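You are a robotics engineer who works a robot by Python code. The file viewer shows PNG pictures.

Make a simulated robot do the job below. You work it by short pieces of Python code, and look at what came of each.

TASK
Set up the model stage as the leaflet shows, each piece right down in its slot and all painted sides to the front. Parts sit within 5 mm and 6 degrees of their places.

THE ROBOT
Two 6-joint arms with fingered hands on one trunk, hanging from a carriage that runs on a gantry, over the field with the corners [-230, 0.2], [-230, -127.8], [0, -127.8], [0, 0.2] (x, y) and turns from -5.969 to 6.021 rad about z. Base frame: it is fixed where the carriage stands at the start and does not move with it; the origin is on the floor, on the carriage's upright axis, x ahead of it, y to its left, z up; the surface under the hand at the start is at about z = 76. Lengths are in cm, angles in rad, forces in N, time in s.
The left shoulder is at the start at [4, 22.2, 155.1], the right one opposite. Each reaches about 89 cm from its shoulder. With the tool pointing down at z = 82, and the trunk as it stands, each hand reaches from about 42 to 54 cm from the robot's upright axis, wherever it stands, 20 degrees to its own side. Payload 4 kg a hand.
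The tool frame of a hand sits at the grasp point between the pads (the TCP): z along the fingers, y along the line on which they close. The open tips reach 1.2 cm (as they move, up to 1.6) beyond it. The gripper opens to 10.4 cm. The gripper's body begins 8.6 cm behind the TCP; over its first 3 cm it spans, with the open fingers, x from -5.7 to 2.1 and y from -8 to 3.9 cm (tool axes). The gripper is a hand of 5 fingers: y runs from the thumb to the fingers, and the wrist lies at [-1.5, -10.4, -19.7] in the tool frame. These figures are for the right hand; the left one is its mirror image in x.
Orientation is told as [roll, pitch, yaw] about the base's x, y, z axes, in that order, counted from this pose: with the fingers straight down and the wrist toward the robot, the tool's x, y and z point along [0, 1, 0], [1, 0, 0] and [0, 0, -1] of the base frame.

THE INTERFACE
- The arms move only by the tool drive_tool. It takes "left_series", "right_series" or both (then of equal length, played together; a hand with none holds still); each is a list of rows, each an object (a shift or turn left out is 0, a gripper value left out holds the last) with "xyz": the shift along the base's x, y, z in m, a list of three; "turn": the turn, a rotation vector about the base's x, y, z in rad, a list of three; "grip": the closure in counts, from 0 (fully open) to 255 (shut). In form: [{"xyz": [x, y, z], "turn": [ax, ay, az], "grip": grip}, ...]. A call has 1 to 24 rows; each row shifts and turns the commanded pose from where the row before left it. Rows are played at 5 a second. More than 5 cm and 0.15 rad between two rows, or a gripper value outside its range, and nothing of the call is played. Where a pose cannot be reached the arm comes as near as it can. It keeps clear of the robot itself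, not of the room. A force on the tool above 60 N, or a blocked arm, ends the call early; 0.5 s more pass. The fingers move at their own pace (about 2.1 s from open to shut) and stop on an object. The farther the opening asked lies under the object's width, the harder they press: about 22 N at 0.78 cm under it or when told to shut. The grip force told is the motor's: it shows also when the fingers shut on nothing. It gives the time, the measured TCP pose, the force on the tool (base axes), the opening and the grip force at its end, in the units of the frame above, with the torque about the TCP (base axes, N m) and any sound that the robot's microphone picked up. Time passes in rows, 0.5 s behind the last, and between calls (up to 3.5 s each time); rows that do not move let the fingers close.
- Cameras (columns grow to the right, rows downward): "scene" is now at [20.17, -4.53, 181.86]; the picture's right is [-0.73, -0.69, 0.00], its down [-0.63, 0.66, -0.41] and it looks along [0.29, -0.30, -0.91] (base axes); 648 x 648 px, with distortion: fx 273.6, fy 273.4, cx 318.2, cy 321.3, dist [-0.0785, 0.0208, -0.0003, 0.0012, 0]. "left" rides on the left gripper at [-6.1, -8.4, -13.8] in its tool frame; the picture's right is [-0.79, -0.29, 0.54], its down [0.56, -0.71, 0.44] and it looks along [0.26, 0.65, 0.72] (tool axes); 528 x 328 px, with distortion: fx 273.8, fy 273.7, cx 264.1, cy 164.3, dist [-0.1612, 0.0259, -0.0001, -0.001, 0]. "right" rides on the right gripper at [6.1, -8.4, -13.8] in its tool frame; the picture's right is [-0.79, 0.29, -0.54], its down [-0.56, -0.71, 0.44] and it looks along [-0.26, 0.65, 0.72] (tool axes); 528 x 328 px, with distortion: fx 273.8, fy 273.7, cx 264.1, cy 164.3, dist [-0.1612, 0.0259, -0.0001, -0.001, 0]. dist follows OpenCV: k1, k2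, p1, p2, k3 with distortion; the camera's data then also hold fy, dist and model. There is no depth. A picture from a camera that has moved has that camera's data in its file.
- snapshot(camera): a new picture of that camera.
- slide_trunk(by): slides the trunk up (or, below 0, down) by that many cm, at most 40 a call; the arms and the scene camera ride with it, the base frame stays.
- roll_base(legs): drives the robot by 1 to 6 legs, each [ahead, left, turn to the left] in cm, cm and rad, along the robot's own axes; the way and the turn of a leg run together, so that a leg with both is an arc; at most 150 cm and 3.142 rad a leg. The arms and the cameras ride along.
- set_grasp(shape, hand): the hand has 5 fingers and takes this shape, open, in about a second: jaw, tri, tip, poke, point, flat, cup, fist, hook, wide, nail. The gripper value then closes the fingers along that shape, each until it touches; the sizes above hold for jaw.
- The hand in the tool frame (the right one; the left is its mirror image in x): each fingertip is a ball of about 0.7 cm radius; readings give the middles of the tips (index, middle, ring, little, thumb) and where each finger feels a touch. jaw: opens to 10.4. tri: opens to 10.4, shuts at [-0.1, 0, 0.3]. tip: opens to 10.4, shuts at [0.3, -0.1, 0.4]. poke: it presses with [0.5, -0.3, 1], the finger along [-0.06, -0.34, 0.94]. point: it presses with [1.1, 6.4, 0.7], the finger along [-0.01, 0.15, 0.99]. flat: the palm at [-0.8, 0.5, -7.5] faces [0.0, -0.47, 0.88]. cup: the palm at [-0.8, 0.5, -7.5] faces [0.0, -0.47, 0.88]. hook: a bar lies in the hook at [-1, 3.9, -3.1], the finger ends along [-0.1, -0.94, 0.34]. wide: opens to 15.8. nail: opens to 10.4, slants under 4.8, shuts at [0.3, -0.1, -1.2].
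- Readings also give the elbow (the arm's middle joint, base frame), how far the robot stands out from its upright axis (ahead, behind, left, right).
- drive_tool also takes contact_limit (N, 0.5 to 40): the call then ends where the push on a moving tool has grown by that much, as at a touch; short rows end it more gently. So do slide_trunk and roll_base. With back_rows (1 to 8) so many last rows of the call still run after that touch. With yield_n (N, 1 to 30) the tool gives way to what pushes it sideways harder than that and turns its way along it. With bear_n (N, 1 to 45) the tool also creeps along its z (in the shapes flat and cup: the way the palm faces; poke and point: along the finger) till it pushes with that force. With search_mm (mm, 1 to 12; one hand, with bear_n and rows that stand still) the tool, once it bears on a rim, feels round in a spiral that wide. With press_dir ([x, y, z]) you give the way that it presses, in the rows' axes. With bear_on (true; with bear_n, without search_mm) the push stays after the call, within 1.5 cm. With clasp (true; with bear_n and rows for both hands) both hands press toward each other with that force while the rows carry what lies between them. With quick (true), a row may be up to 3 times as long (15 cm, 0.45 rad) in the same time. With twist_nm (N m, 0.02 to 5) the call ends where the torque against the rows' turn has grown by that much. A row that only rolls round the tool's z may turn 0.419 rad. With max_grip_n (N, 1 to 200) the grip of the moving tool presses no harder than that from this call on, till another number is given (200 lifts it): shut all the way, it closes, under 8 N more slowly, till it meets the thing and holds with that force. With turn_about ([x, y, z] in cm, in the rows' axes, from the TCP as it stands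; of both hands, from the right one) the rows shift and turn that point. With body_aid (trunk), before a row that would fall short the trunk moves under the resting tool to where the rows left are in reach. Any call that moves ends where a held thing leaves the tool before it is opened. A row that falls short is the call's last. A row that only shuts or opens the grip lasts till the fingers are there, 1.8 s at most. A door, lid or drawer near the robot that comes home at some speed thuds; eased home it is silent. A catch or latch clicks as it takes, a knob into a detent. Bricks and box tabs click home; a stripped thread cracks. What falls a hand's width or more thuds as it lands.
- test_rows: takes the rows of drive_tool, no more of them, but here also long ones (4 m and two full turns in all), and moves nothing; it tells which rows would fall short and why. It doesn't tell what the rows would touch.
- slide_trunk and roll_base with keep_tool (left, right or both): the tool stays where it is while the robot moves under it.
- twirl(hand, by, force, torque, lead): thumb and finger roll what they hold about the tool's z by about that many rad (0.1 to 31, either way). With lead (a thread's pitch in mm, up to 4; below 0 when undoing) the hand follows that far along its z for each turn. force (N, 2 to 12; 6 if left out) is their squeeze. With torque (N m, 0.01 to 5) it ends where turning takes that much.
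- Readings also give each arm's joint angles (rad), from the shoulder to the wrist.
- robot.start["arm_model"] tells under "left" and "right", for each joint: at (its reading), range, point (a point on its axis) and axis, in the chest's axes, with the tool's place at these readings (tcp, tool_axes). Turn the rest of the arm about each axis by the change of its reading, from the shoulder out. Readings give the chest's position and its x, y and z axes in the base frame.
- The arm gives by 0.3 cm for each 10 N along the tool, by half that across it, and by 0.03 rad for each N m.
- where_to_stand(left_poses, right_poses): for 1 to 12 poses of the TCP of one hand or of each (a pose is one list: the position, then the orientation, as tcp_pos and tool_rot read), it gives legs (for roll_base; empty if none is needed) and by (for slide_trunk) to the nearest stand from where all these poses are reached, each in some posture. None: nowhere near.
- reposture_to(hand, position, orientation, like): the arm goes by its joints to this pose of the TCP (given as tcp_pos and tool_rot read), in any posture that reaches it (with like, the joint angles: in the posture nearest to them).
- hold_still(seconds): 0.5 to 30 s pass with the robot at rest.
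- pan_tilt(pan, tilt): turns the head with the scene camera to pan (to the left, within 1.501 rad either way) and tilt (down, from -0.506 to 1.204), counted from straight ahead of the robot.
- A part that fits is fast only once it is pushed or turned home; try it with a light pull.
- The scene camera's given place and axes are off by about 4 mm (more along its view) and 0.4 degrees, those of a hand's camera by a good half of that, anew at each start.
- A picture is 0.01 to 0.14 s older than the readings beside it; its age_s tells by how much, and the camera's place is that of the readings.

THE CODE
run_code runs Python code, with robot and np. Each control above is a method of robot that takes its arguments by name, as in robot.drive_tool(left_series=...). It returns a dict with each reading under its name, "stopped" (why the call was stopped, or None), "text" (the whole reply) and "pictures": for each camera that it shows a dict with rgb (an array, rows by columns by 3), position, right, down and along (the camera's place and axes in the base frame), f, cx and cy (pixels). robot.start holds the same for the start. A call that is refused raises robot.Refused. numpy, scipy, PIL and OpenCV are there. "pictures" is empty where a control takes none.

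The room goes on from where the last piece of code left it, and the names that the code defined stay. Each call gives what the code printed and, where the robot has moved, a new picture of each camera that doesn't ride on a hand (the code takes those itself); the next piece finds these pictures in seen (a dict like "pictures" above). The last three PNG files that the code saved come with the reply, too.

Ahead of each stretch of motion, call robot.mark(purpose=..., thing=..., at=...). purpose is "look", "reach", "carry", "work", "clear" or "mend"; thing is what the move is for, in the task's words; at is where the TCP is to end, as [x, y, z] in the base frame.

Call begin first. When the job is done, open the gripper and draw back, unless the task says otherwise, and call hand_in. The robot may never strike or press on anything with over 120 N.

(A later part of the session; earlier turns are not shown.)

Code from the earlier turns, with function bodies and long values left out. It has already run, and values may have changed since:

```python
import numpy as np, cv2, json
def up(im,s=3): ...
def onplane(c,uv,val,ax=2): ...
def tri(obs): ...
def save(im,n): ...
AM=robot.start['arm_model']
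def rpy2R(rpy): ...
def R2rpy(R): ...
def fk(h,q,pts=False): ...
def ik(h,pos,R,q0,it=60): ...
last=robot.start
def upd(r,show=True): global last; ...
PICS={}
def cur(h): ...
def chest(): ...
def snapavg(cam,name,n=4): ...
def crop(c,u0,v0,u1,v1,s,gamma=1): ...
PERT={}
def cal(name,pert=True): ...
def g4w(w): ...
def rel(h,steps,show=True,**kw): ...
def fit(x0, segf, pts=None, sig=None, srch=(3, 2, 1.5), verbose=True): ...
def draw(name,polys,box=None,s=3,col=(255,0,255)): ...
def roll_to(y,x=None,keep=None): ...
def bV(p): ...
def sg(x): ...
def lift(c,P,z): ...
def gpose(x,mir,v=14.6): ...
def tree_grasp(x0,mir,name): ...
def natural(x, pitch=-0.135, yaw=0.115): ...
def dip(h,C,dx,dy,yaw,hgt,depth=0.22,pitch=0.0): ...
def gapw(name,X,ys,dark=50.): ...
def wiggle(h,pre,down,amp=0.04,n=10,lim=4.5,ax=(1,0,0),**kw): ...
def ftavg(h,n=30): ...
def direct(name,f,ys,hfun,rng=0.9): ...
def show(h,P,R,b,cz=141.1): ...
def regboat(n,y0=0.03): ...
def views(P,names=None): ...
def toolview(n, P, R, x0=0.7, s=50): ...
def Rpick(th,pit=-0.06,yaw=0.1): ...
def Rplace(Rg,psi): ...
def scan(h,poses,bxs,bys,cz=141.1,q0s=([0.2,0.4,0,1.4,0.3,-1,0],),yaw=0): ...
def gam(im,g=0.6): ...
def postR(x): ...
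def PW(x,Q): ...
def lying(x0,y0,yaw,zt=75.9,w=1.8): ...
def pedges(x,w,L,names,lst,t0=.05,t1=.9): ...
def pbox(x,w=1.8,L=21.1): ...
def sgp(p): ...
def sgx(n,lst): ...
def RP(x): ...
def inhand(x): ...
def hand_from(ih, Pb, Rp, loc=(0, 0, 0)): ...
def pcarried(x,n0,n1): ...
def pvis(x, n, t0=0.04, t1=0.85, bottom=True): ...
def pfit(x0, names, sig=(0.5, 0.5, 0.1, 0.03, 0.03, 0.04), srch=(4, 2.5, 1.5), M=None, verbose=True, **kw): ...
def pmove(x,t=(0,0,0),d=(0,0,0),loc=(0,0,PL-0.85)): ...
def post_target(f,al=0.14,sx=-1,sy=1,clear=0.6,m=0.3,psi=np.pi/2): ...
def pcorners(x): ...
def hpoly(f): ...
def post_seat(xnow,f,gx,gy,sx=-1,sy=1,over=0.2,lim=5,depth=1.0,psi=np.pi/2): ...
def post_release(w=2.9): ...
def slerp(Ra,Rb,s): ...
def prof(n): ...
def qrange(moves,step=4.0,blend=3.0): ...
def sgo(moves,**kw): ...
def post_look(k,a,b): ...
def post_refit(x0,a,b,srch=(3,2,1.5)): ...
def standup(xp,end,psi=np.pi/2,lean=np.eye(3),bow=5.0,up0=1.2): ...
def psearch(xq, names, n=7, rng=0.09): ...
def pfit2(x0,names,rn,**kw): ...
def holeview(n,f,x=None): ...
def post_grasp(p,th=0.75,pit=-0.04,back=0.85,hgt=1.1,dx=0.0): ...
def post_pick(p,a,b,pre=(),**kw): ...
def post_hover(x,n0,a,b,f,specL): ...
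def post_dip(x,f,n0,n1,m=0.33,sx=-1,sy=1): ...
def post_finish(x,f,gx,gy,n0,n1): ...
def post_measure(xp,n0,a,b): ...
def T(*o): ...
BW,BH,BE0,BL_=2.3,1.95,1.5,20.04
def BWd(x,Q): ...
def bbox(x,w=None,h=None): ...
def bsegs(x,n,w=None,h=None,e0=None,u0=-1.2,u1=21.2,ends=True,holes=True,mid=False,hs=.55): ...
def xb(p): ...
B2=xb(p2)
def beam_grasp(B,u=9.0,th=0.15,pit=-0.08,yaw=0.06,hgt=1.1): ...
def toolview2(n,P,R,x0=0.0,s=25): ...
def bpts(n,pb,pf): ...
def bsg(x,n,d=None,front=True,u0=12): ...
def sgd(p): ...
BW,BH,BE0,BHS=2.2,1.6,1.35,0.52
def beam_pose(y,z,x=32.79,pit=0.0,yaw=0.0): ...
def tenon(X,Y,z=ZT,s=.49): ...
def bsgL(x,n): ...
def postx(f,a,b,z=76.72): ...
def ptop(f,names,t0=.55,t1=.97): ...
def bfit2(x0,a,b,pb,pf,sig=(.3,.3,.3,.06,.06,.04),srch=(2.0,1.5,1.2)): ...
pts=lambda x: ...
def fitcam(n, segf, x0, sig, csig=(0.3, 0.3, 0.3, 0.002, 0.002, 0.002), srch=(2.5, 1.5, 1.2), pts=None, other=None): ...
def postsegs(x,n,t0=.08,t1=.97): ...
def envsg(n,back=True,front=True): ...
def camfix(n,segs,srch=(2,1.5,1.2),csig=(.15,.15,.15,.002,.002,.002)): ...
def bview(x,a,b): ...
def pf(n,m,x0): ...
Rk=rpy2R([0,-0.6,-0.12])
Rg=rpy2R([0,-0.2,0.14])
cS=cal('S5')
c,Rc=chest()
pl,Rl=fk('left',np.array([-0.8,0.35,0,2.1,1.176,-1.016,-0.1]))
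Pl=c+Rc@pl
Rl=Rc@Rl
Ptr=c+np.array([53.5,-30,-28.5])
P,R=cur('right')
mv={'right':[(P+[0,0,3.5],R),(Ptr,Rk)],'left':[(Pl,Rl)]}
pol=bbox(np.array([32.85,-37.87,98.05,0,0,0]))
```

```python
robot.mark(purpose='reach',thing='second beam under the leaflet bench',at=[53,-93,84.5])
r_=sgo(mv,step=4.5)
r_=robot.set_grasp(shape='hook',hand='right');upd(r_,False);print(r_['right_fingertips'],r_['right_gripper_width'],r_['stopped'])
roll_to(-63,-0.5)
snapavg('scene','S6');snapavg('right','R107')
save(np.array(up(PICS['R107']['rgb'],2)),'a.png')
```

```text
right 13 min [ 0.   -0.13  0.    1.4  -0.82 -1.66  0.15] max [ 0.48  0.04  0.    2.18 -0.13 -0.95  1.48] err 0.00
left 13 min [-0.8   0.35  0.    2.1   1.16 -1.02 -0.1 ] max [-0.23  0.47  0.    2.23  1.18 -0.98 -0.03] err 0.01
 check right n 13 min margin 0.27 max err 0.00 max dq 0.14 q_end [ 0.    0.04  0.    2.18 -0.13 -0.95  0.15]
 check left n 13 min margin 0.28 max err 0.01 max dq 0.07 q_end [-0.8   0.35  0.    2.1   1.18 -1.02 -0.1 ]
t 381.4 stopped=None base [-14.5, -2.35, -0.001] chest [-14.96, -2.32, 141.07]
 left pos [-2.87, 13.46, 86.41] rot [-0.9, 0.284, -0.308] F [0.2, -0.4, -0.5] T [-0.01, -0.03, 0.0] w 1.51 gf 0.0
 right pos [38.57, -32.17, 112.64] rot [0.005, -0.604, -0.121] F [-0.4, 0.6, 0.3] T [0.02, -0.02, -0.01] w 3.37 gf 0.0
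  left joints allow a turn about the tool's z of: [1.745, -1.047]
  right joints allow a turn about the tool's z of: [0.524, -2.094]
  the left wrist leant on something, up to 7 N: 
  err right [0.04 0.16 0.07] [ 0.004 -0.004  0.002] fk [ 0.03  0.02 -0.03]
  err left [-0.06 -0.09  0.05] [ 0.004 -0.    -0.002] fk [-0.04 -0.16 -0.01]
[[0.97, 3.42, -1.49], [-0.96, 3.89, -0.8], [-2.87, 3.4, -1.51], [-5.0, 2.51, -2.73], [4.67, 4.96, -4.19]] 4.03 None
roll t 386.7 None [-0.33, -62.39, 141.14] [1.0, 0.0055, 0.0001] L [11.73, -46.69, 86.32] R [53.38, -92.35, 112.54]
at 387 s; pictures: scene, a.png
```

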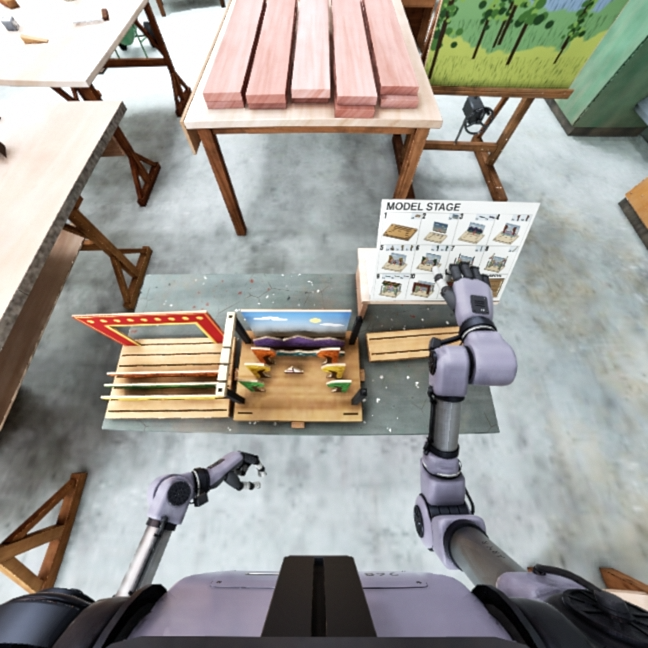

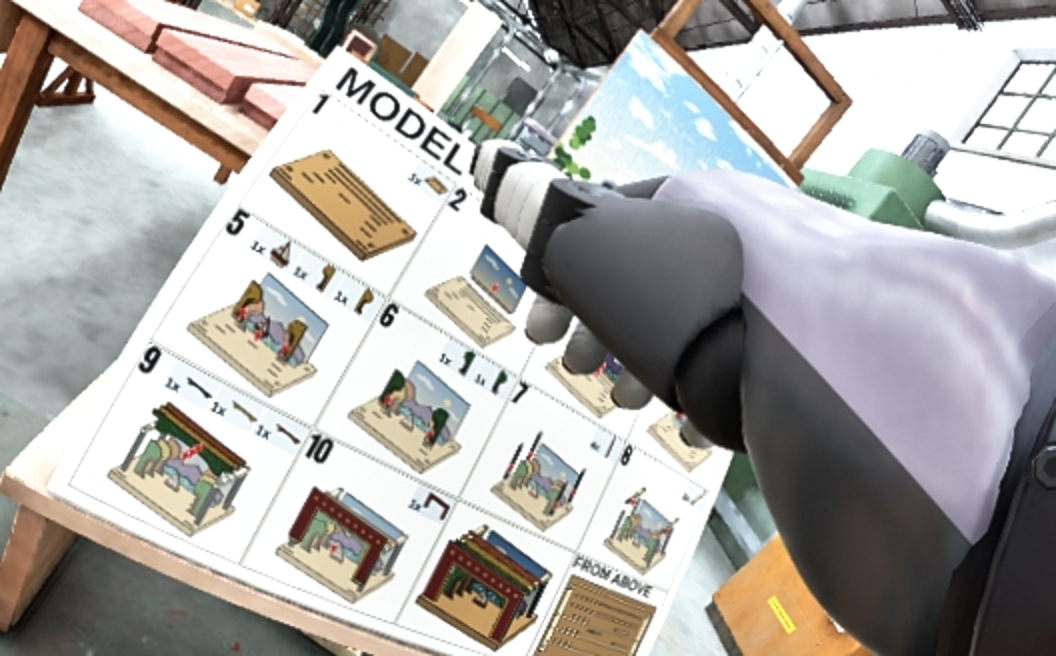

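```python
try: print(tri([('S5',(247,81)),('S6',(122,101))]))
except Exception as e: print(tri([(cal('S5'),(247,81)),(cal('S6'),(122,101))]))
print(last['left_elbow'],last['right_elbow'],last['left_joint angles'])
```

```text
(array([168.8729499 ,  33.57298503,  98.1594108 ]), [array([0.1, 0.3]), array([-0.2, -0.4])])
[-17.64, -28.65, 116.29] [6.95, -86.21, 106.73] [-0.801, 0.342, 0.0, 2.103, 1.164, -1.021, -0.098]
at 387 s; pictures: none, as the robot has not moved
```

```python
r_=robot.slide_trunk(by=-28);upd(r_)
snapavg('scene','S7');snapavg('right','R108')
pol=bbox(B2)
print(B2)
save(gam(draw('R108',pol,s=2)),'a.png');save(gam(draw('S7',pol,box=(360,180,600,420),s=4)),'b.png')
```

```text
t 390.7 stopped=None base [-0.37, -62.31, 0.006] chest [-0.31, -62.47, 113.06]
 left pos [11.56, -46.61, 58.5] rot [-0.9, 0.286, -0.304] F [0.9, 0.5, 1.7] T [0.01, 0.02, -0.01] w 1.51 gf 0.1
 right pos [53.27, -92.26, 84.68] rot [0.006, -0.604, -0.119] F [0.4, -0.2, -0.3] T [-0.01, -0.01, 0.0] w 3.97 gf 0.0
[  72.82362407 -103.22947919   75.95          0.            0.
    1.31391213]
at 391 s; pictures: scene, a.png, b.png
```

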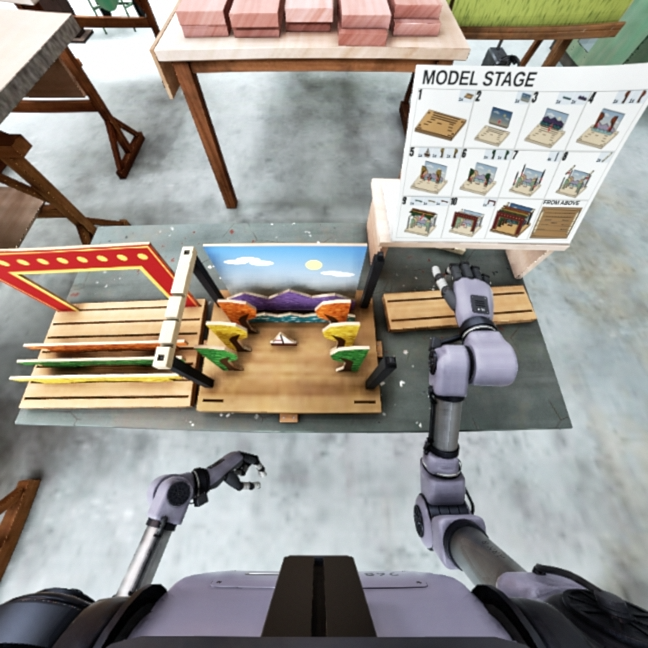

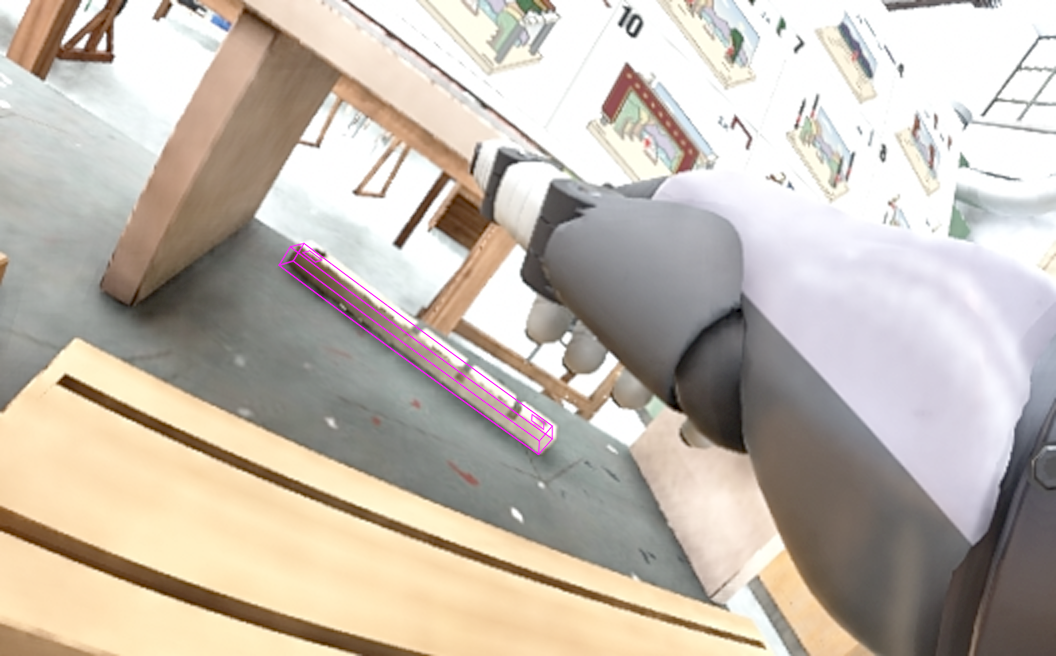

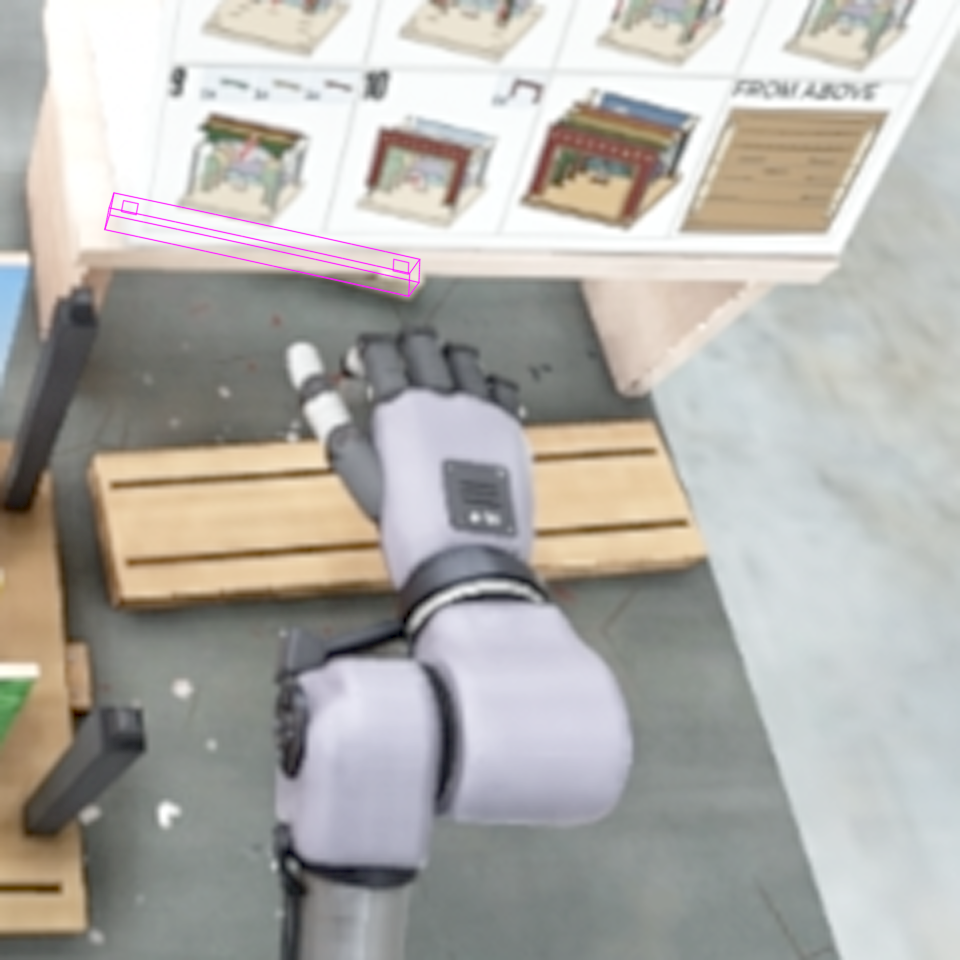

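```python
c,Rc=chest();q=np.array(last['right_joint angles']);p_,R2,Pj,A=fk('right',q,True);Pw=Pj@Rc.T+c;print(q);print(Pw.round(1));print((A@Rc.T).round(2))
cS=cal('S7');print(cS['position'],PICS['R108']['position'])
f=lambda u,v:(360+u/4,180+v/4)
zc=Pw[4,2]
for nm,uv in (('left edge',(278,730)),('right edge',(632,740)),('rear of right housing',(530,824)),('front of right housing shoulder',(580,628)),('front of left housing',(370,660)),('cam',(282,630)),('cam2',(320,665))):
    print(nm,onplane(cS,f(*uv),zc if 'cam' not in nm else 91.3).round(1))
P,R=cur('right')
def circ(C,ax,r):
    ax=np.array(ax)/np.linalg.norm(ax);u=np.cross(ax,[.3,.1,1]);u/=np.linalg.norm(u);v=np.cross(ax,u);t=np.linspace(0,2*np.pi,25)[:,None];return C+r*(u*np.cos(t)+v*np.sin(t))
W=P+R@np.array([-1.5,-10.4,-19.7]);print('wrist',W.round(1))
ax6=A[4]@Rc.T;ax7=A[5]@Rc.T
pol=[circ(W+ax6*d,ax6,5.0) for d in(-4,0,4)]+[circ(W+ax7*d*np.sign(ax7[0]),ax7,3.8) for d in(7,9)]
save(draw('S7',pol,box=(400,240,540,420),s=6),'a.png')
```

```text
[ 2.000e-03  4.200e-02  0.000e+00  2.185e+00 -1.220e-01 -9.460e-01
  1.550e-01]
[[  3.8 -77.7 113.1]
 [  3.8 -84.7 113.1]
 [  6.9 -86.2  78.7]
 [ 16.7 -86.   81.9]
 [ 33.5 -91.6  94.9]
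 [ 38.7 -92.2  93.2]]
[[ 0.01 -1.   -0.  ]
 [-1.   -0.01 -0.  ]
 [ 0.01 -1.    0.04]
 [ 0.82  0.03  0.58]
 [-0.06 -0.99  0.14]
 [ 0.94 -0.11 -0.31]]
[ 21.31022502 -62.26348411 139.73338919] [ 39.31 -84.51  91.41]
left edge [ 33.5 -81.1  94.9]
right edge [ 32.9 -96.8  94.9]
rear of right housing [ 29.4 -91.3  94.9]
front of right housing shoulder [ 38.1 -95.8  94.9]
front of left housing [ 36.6 -85.7  94.9]
cam [ 39.4 -83.6  91.3]
cam2 [ 37.6 -85.2  91.3]
wrist [ 33.5 -91.5  95. ]
at 391 s; pictures: a.png
```

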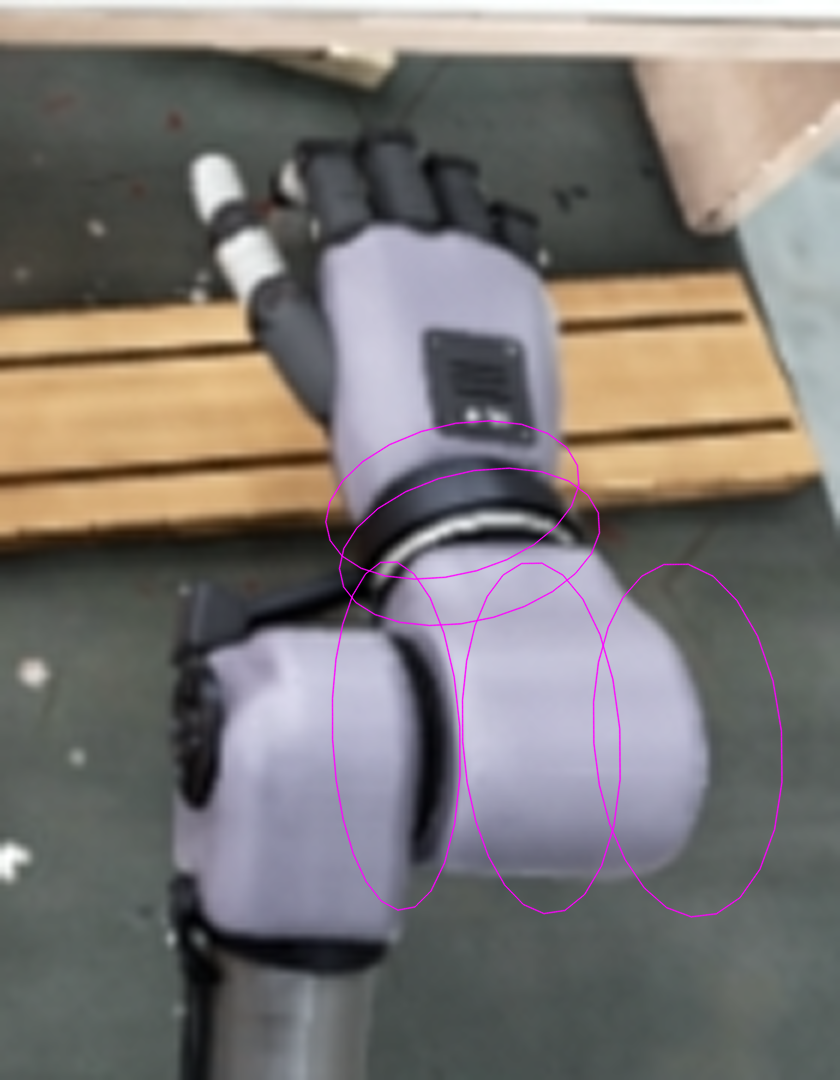

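```python
def armclear(h,poses,cz=None,pr=True):
    c,Rc=chest();c=c.copy()
    if cz:c[2]=cz
    q=np.array(last[h+'_joint angles']);out=[]
    for P,R in poses:
        q,e,mg=ik(h,Rc.T@(np.array(P)-c),Rc.T@R,q,150);p_,R2,Pj,A=fk(h,q,True);Pw=Pj@Rc.T+c;a=Rc@A[3]
        # elbow disc r5.5, forearm motor r4.6 from -4..+7 about joint point
        pts=[(Pw[2],5.5)]+[(Pw[3]+a*s,4.6) for s in(-8,-5,-2,1,4)]+[(Pw[3]+a*s,3.5) for s in(8,12,16)]+[(Pw[4],4.3)]
        d=[(np.hypot(max(23.3-p[0],0),max(p[2]-75.95,0))-r) for p,r in pts];cam=np.array(P)+R@[6.1,-8.4,-13.8]
        if pr:print(np.round(P,1),q[[0,1,3,4,5]].round(2),'e%.1f'%e,'elb',Pw[2].round(1),'clear %.1f'%min(d),int(np.argmin(d)),'wrist',Pw[4].round(1),'cam',cam.round(1))
Rk0=rpy2R([0,-0.57,-0.03]);Rk1=rpy2R([0,-0.45,0.15])
path=[([58,-92.3,81],Rk),([64,-92.5,77.5],Rk0),([70,-92.7,76],Rk0),([75.8,-92.7,75.6],Rk0),([76,-92.7,74.2],Rk0),([72,-92.7,74.4],slerp(Rk0,Rk1,.33)),([68,-92.7,74.5],slerp(Rk0,Rk1,.66)),([63.5,-92.7,74.6],Rk1),([63.3,-93.5,77.3],Rg),([56,-93.5,84],Rg)]
for cz in(113.06,116):print(cz);armclear('right',path,cz)
```

```text
113.06
[ 58.  -92.3  81. ] [ 0.08  0.03  1.96 -0.15 -0.81] e0.0 elb [  9.7 -85.7  79. ] clear 1.3 4 wrist [ 38.2 -91.4  91.4] cam [ 44.1 -84.5  87.6]
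[ 64.  -92.5  77.5] [ 0.23  0.08  1.69  0.02 -0.71] e0.0 elb [ 14.5 -87.4  80.3] clear -0.3 3 wrist [ 44.5 -93.4  88.5] cam [ 49.7 -86.   84.6]
[ 70.  -92.7  76. ] [ 0.4   0.07  1.41  0.02 -0.59] e0.0 elb [ 19.9 -87.   82.6] clear -0.4 1 wrist [ 50.5 -93.6  87. ] cam [ 55.7 -86.2  83.1]
[ 75.8 -92.7  75.6] [ 0.59  0.06  1.09  0.03 -0.46] e0.0 elb [ 25.5 -86.6  86.2] clear 2.8 1 wrist [ 56.3 -93.6  86.6] cam [ 61.5 -86.2  82.7]
[ 76.  -92.7  74.2] [ 0.6   0.05  1.03  0.03 -0.41] e0.0 elb [ 25.7 -86.5  86.4] clear 2.9 1 wrist [ 56.5 -93.6  85.2] cam [ 61.7 -86.2  81.3]
[ 72.  -92.7  74.4] [ 0.47  0.09  1.28  0.16 -0.58] e0.0 elb [ 22.2 -87.6  84. ] clear 0.8 1 wrist [ 53.1 -94.7  86.1] cam [ 57.6 -87.   82. ]
[ 68.  -92.7  74.5] [ 0.37  0.13  1.47  0.25 -0.71] e0.0 elb [ 19.  -89.   82.3] clear -0.3 1 wrist [ 49.7 -95.8  87. ] cam [ 53.6 -87.8  82.7]
[ 63.5 -92.7  74.6] [ 0.26  0.18  1.66  0.34 -0.83] e0.0 elb [ 15.4 -90.8  81.1] clear 0.0 2 wrist [ 45.9 -96.9  87.8] cam [ 49.2 -88.7  83.4]
[ 63.3 -93.5  77.3] [ 0.42  0.18  1.64  0.28 -1.21] e0.0 elb [ 20.4 -90.7  83.3] clear 1.0 1 wrist [ 49.5 -97.   94.5] cam [ 51.6 -89.   89.2]
[ 56.  -93.5  84. ] [ 0.31  0.27  2.03  0.33 -1.47] e0.0 elb [ 16.8 -93.8  82.3] clear 1.8 1 wrist [ 42.2 -97.  101.2] cam [ 44.3 -89.   95.9]
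116
[ 58.  -92.3  81. ] [ 0.05  0.03  1.89 -0.17 -0.71] e0.0 elb [  8.7 -85.6  81.8] clear 3.2 4 wrist [ 38.2 -91.4  91.4] cam [ 44.1 -84.5  87.6]
[ 64.  -92.5  77.5] [ 0.21  0.07  1.62  0.01 -0.62] e0.0 elb [ 14.  -87.2  83.1] clear 1.7 3 wrist [ 44.5 -93.4  88.5] cam [ 49.7 -86.   84.6]
[ 70.  -92.7  76. ] [ 0.39  0.06  1.32  0.02 -0.5 ] e0.0 elb [ 19.6 -86.9  85.4] clear 2.2 1 wrist [ 50.5 -93.6  87. ] cam [ 55.7 -86.2  83.1]
[ 75.8 -92.7  75.6] [ 0.59  0.05  0.98  0.03 -0.36] e0.0 elb [ 25.6 -86.5  89.2] clear 5.7 1 wrist [ 56.3 -93.6  86.6] cam [ 61.5 -86.2  82.7]
[ 76.  -92.7  74.2] [ 0.61  0.05  0.91  0.03 -0.31] e0.0 elb [ 26.  -86.4  89.6] clear 4.9 9 wrist [ 56.5 -93.6  85.2] cam [ 61.7 -86.2  81.3]
[ 72.  -92.7  74.4] [ 0.47  0.08  1.19  0.18 -0.49] e0.0 elb [ 22.1 -87.5  86.9] clear 3.5 1 wrist [ 53.1 -94.7  86.1] cam [ 57.6 -87.   82. ]
[ 68.  -92.7  74.5] [ 0.36  0.12  1.4   0.27 -0.63] e0.0 elb [ 18.7 -88.8  85.1] clear 2.3 1 wrist [ 49.7 -95.8  87. ] cam [ 53.6 -87.8  82.7]
[ 63.5 -92.7  74.6] [ 0.24  0.17  1.59  0.35 -0.75] e0.0 elb [ 15.  -90.5  83.8] clear 2.3 2 wrist [ 45.9 -96.9  87.8] cam [ 49.2 -88.7  83.4]
[ 63.3 -93.5  77.3] [ 0.39  0.17  1.58  0.28 -1.13] e0.0 elb [ 19.6 -90.5  85.8] clear 3.3 1 wrist [ 49.5 -97.   94.5] cam [ 51.6 -89.   89.2]
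[ 56.  -93.5  84. ] [ 0.26  0.26  1.99  0.32 -1.39] e0.0 elb [ 15.3 -93.4  84.6] clear 4.2 1 wrist [ 42.2 -97.  101.2] cam [ 44.3 -89.   95.9]
at 391 s; pictures: none, as the robot has not moved
```

```python
robot.mark(purpose='reach',thing='second beam under the leaflet bench',at=[76,-92.7,74.2])
r_=robot.slide_trunk(by=3.5);upd(r_,False);print(r_['chest position'])
Rk0=rpy2R([0,-0.585,-0.03])
r_=sgo({'right':[([54.5,-92.4,81],Rk),([60,-92.5,77.8],Rk0),([70.5,-92.7,76.1],Rk0)]},step=3.0,tail=0)
snapavg('scene','S8');snapavg('right','R109')
pol=bbox(B2)
save(gam(draw('R109',pol,s=2)),'a.png');save(gam(draw('S8',pol,box=(360,180,600,420),s=4),.9),'b.png')
```

```text
[-0.35, -62.45, 116.29]
right 10 min [-0.04  0.03  0.    1.29 -0.16 -0.92  0.04] max [ 0.4   0.08  0.    2.16  0.02 -0.46  0.19] err 0.00
 check right n 10 min margin 0.35 max err 0.00 max dq 0.13 q_end [ 0.4   0.06  0.    1.29  0.02 -0.46  0.04]
t 394.3 stopped=None base [-0.37, -62.31, 0.006] chest [-0.35, -62.44, 116.3]
 left pos [11.64, -46.7, 61.86] rot [-0.9, 0.286, -0.304] F [0.5, -0.5, -0.4] T [0.03, -0.04, 0.01] w 1.51 gf 0.0
 right pos [70.41, -92.69, 75.96] rot [0.002, -0.587, -0.03] F [0.3, 0.1, -0.2] T [0.0, -0.02, 0.02] w 3.97 gf 0.2
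  right joints allow a turn about the tool's z of: [0.0, -2.094]
  err right [-0.09  0.01 -0.14] [ 0.002 -0.002  0.001] fk [ 0.02  0.03 -0.04]
at 394 s; pictures: scene, a.png, b.png
```

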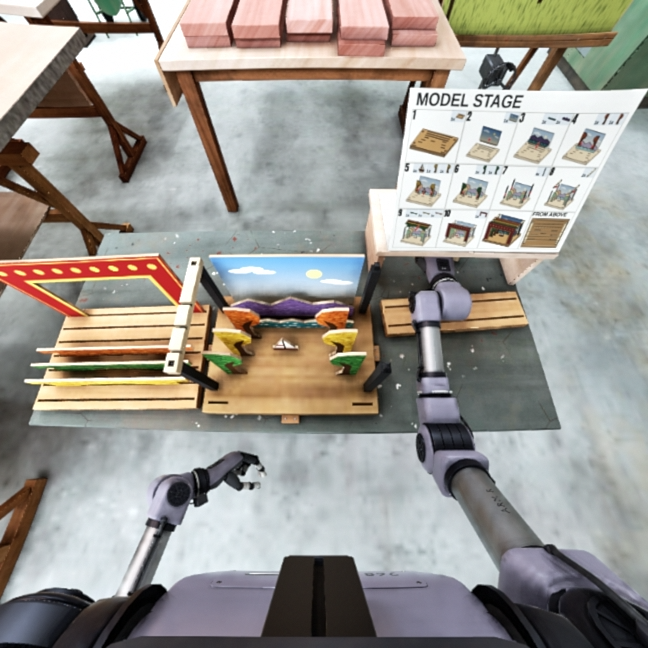

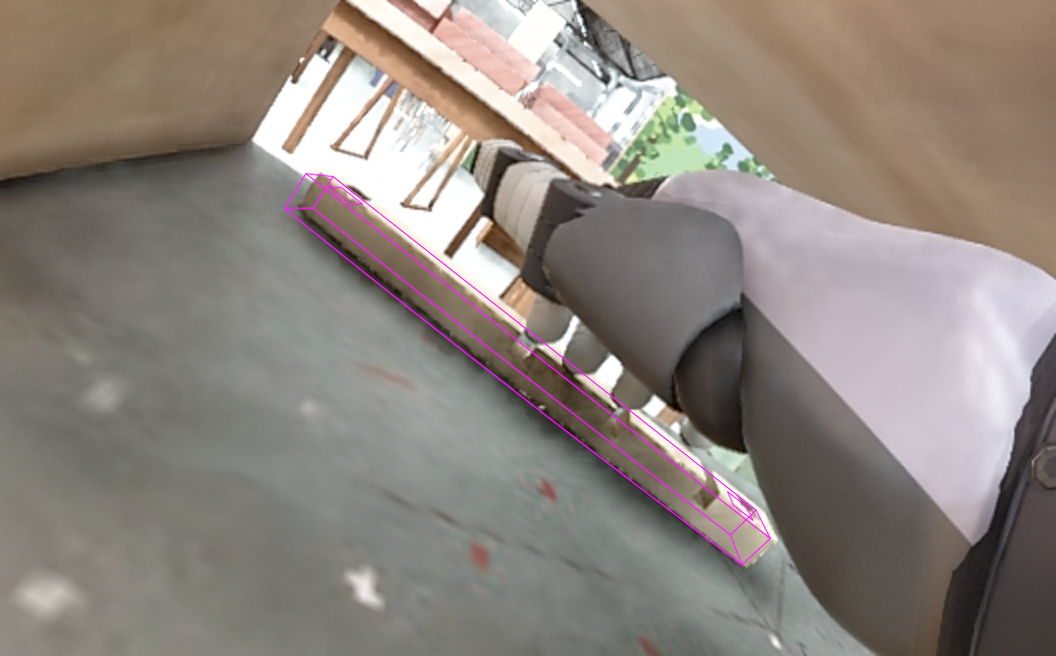

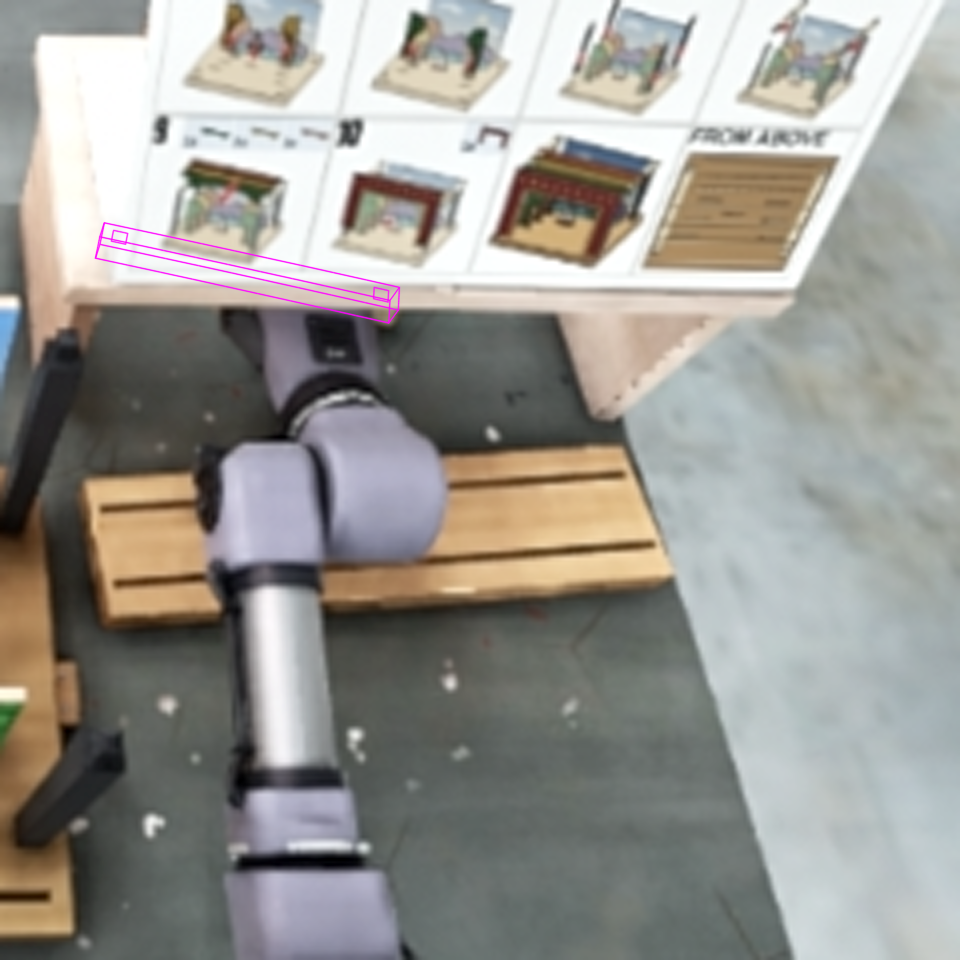

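```python
rows=[{'d':(1.5,-0.1,0.05)},{'d':(1.7,-0.1,0)},{'d':(1.6,0,0)},{'d':(0.8,0,-0.1)},{'d':(0.15,0,-0.6)},{'d':(0,0,-0.6)},{'d':(0,0,-0.4)},{}]
r_=rel('right',rows,contact_limit=3)
snapavg('scene','S9');snapavg('right','R110')
save(gam(draw('R110',pol,s=2)),'a.png');save(gam(crop(PICS['S9'],380,230,500,350,7),.9),'b.png')
```

```text
t 397.7 stop=None right [76.28, -92.77, 74.53] [0.002, -0.588, -0.03] F [-1.2, -1.3, 0.7] T [0.02, 0.0, -0.01] w 3.97 gf 0.2
at 398 s; pictures: scene, a.png, b.png
```

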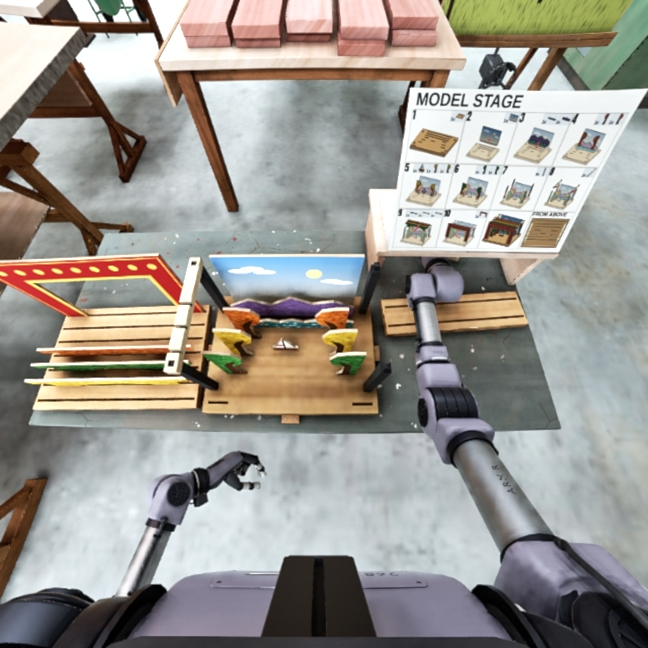

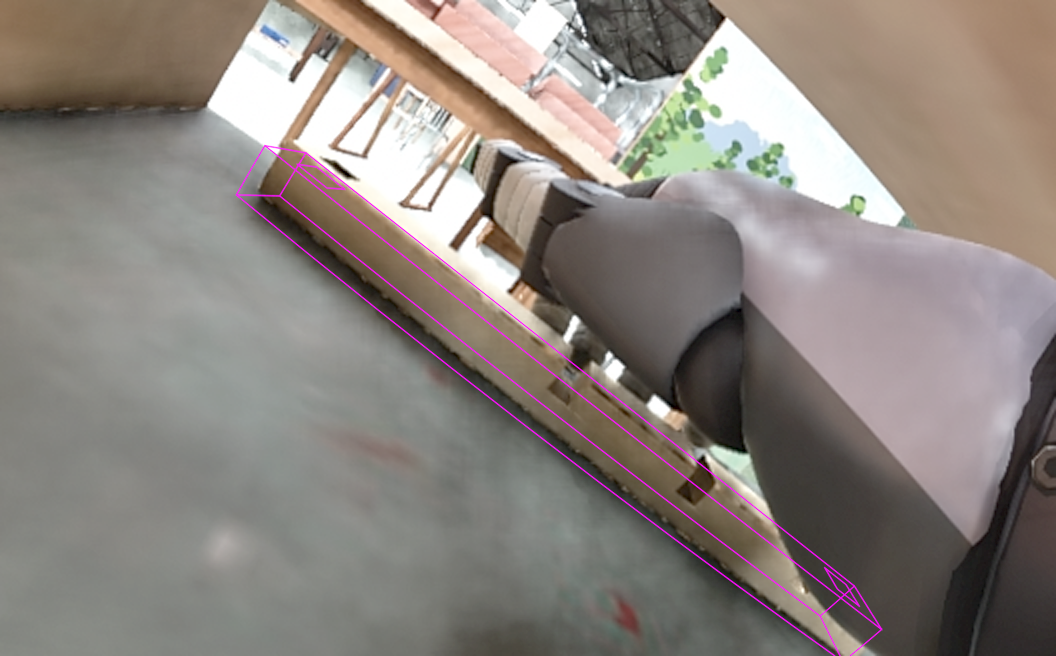

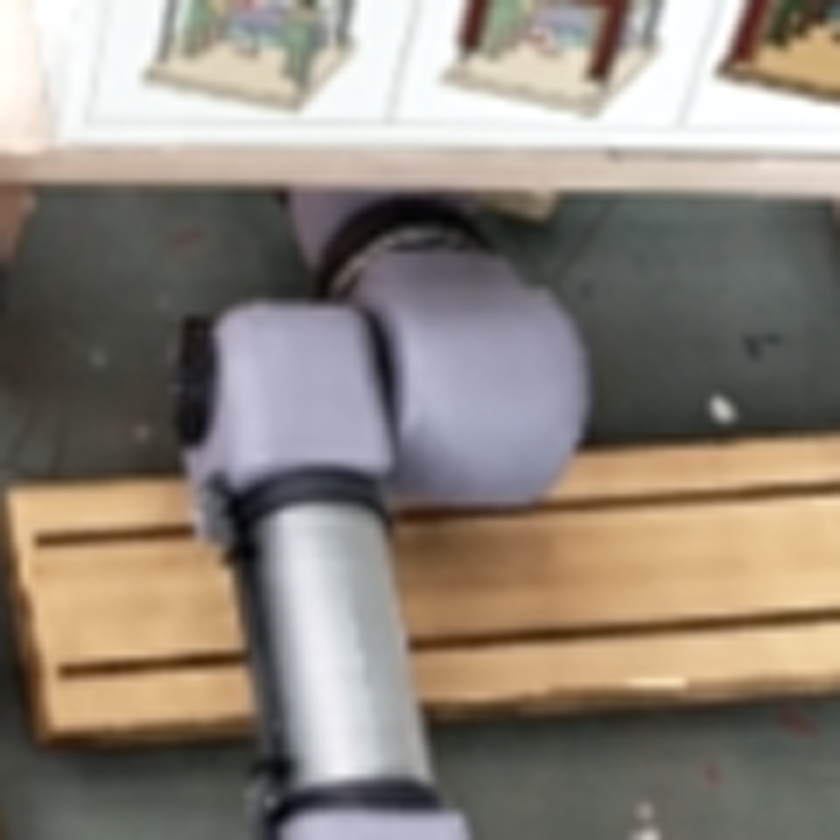

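```python
Mt=np.array([-0.96,3.89,-0.8]);P,R=cur('right');print((P+R@Mt).round(2))
def hk(x,y,z,pit,yaw,roll=0):
    R=rpy2R([roll,pit,yaw]);return np.array([x,y,z])-R@Mt,R
w=[hk(78.6,-93.85,77.02,-0.585,-0.03),hk(75,-93.7,77.0,-0.57,0.05),hk(66.0,-93.6,77.0,-0.5,0.19)]
armclear('right',w)
robot.mark(purpose='work',thing='second beam: rake it out from under the bench',at=[float(v) for v in w[-1][0].round(1)])
r_=sgo({'right':w},step=1.3,blend=0.5)
snapavg('scene','S10');snapavg('right','R111')
save(gam(np.array(up(PICS['R111']['rgb'],2))),'a.png');save(gam(crop(PICS['S10'],370,230,530,370,6),.9),'b.png')
```

```text
[ 79.04 -93.81  77.35]
[ 75.8 -92.8  74.2] [ 0.6   0.05  0.91  0.04 -0.28] e0.0 elb [ 25.7 -86.5  89.7] clear 4.6 9 wrist [ 56.2 -93.7  84.9] cam [ 61.4 -86.3  81.1]
[ 72.1 -92.9  74.2] [ 0.47  0.1   1.18  0.27 -0.44] e0.0 elb [ 21.9 -88.   87.1] clear 3.6 1 wrist [ 52.8 -95.3  85.2] cam [ 57.3 -87.5  81.3]
[ 62.8 -93.2  74.4] [ 0.21  0.21  1.6   0.47 -0.68] e0.0 elb [ 13.7 -91.9  84. ] clear 2.5 3 wrist [ 44.8 -98.2  86.7] cam [ 48.  -89.9  82.5]
right 13 min [ 0.21  0.05  0.    0.91  0.04 -0.68 -0.28] max [ 0.61  0.21  0.    1.6   0.47 -0.28  0.01] err 0.01
 check right n 13 min margin 0.46 max err 0.01 max dq 0.09 q_end [ 0.21  0.21  0.    1.6   0.47 -0.68 -0.28]
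t 400.8 stopped=None base [-0.37, -62.31, 0.006] chest [-0.35, -62.44, 116.3]
 left pos [11.65, -46.7, 61.86] rot [-0.9, 0.286, -0.304] F [0.1, 0.2, 0.8] T [0.01, -0.02, 0.0] w 1.51 gf 0.0
 right pos [62.71, -93.31, 74.49] rot [-0.003, -0.498, 0.192] F [-0.1, 0.0, 0.6] T [0.02, -0.03, 0.02] w 3.97 gf 0.1
  right joints allow a turn about the tool's z of: [3.142, -2.618]
  err right [-0.13 -0.08  0.06] [-0.003  0.001  0.001] fk [-0.02 -0.21 -0.1 ]
at 401 s; pictures: scene, a.png, b.png
```

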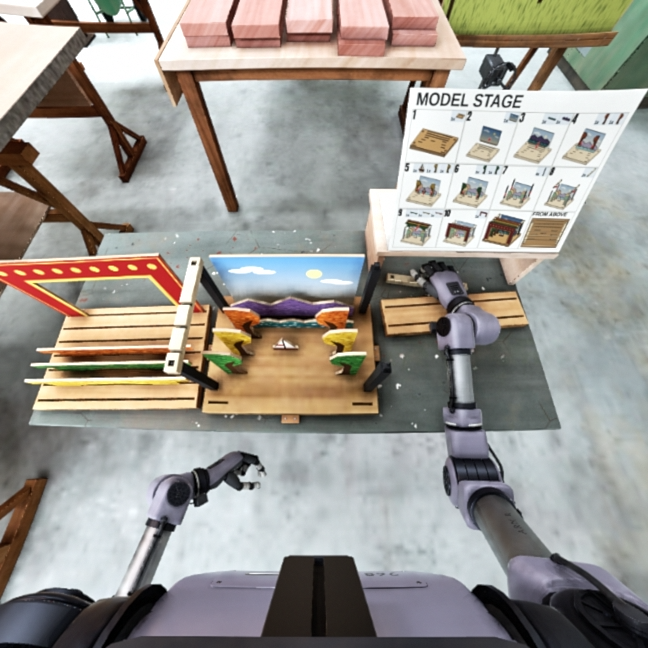

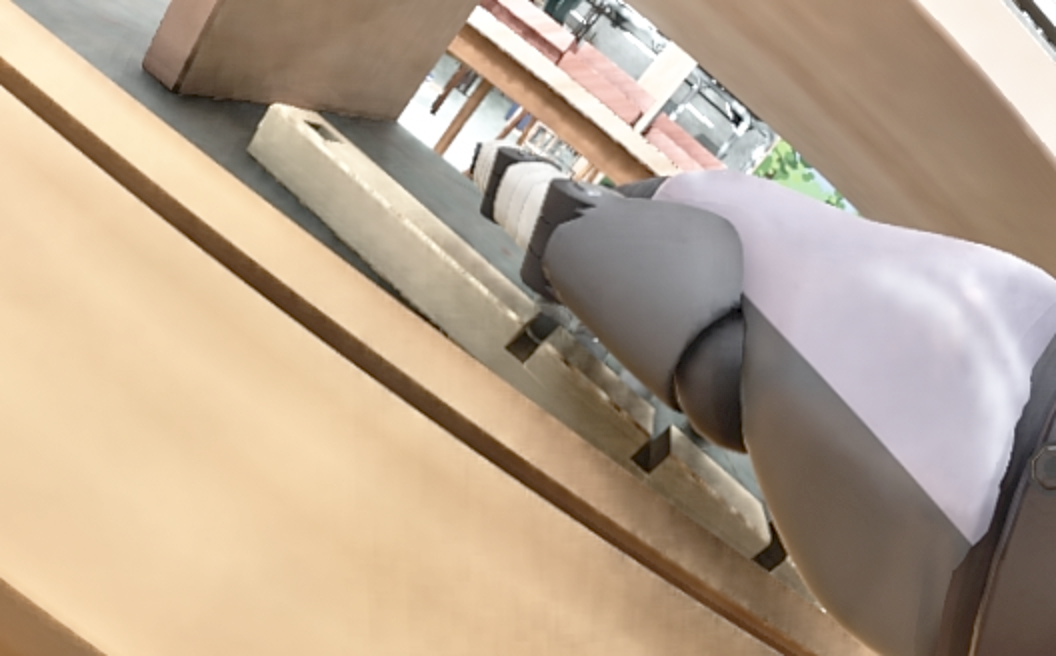

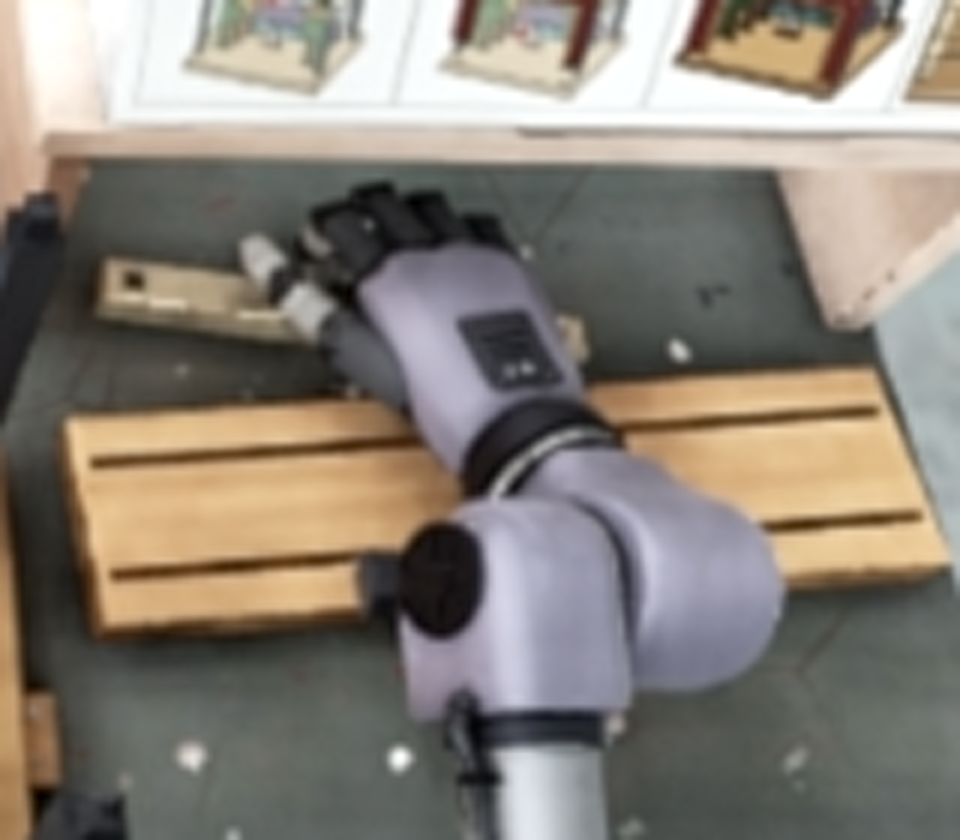

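```python
cR=cal('R111');cS=cal('S10')
hf=onplane(cR,(323/2,131/2),77.55);hs=onplane(cS,(370+133/6,230+277/6),77.55);print(hf.round(2),hs.round(2))
n1=onplane(cR,(515/2,355/2),76.6);n3=onplane(cR,(765/2,563/2),76.6);print(n1.round(2),n3.round(2))
yw=np.arctan2(*(n1-n3)[[1,0]]);print(yw)
p0=np.r_[hf[:2]-BL_*np.array([np.cos(yw),np.sin(yw)]),yw]
def sg(p):
    x=xb(p);w=BW/2
    return [('R111',*BWd(x,l)) for l in([[12,w,BH],[21,w,BH]],[[12,-w,BH],[21,-w,BH]],[[14,w,0],[21,w,0]],[[2.6,w,BH],[6,w,BH]],[[7,w,BH],[10.5,w,BH]],[[BL_+BE0,w,.2],[BL_+BE0,w,1.4]])]
p=fit(p0,sg,sig=[.5,.5,.05]);B2b=xb(p);print(BWd(B2b,[[0,0,0],[10,0,0],[BL_,0,0]]).round(2))
pol=bbox(B2b);save(gam(draw('R111',pol,s=2)),'a.png');save(gam(draw('S10',pol,box=(370,230,530,370),s=6),.9),'b.png')
```

```text
[ 65.21 -82.37  77.55] [ 64.35 -83.14  77.55]
[ 62.93 -91.69  76.6 ] [  62.32 -101.98   76.6 ]
1.5107623936089685
fit [  62.657 -102.091    1.44 ] 
 sd [0.101 0.04  0.006]
  res ['R111:10 -0.14/0.17', 'R111:12 0.24/0.05', 'R111:4 -0.40/0.77', 'R111:0 0.00/0.00', 'R111:0 0.00/0.00', 'R111:2 0.00/0.00']
[[  62.66 -102.09   75.95]
 [  63.97  -92.18   75.95]
 [  65.28  -82.22   75.95]]
at 401 s; pictures: a.png, b.png
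```

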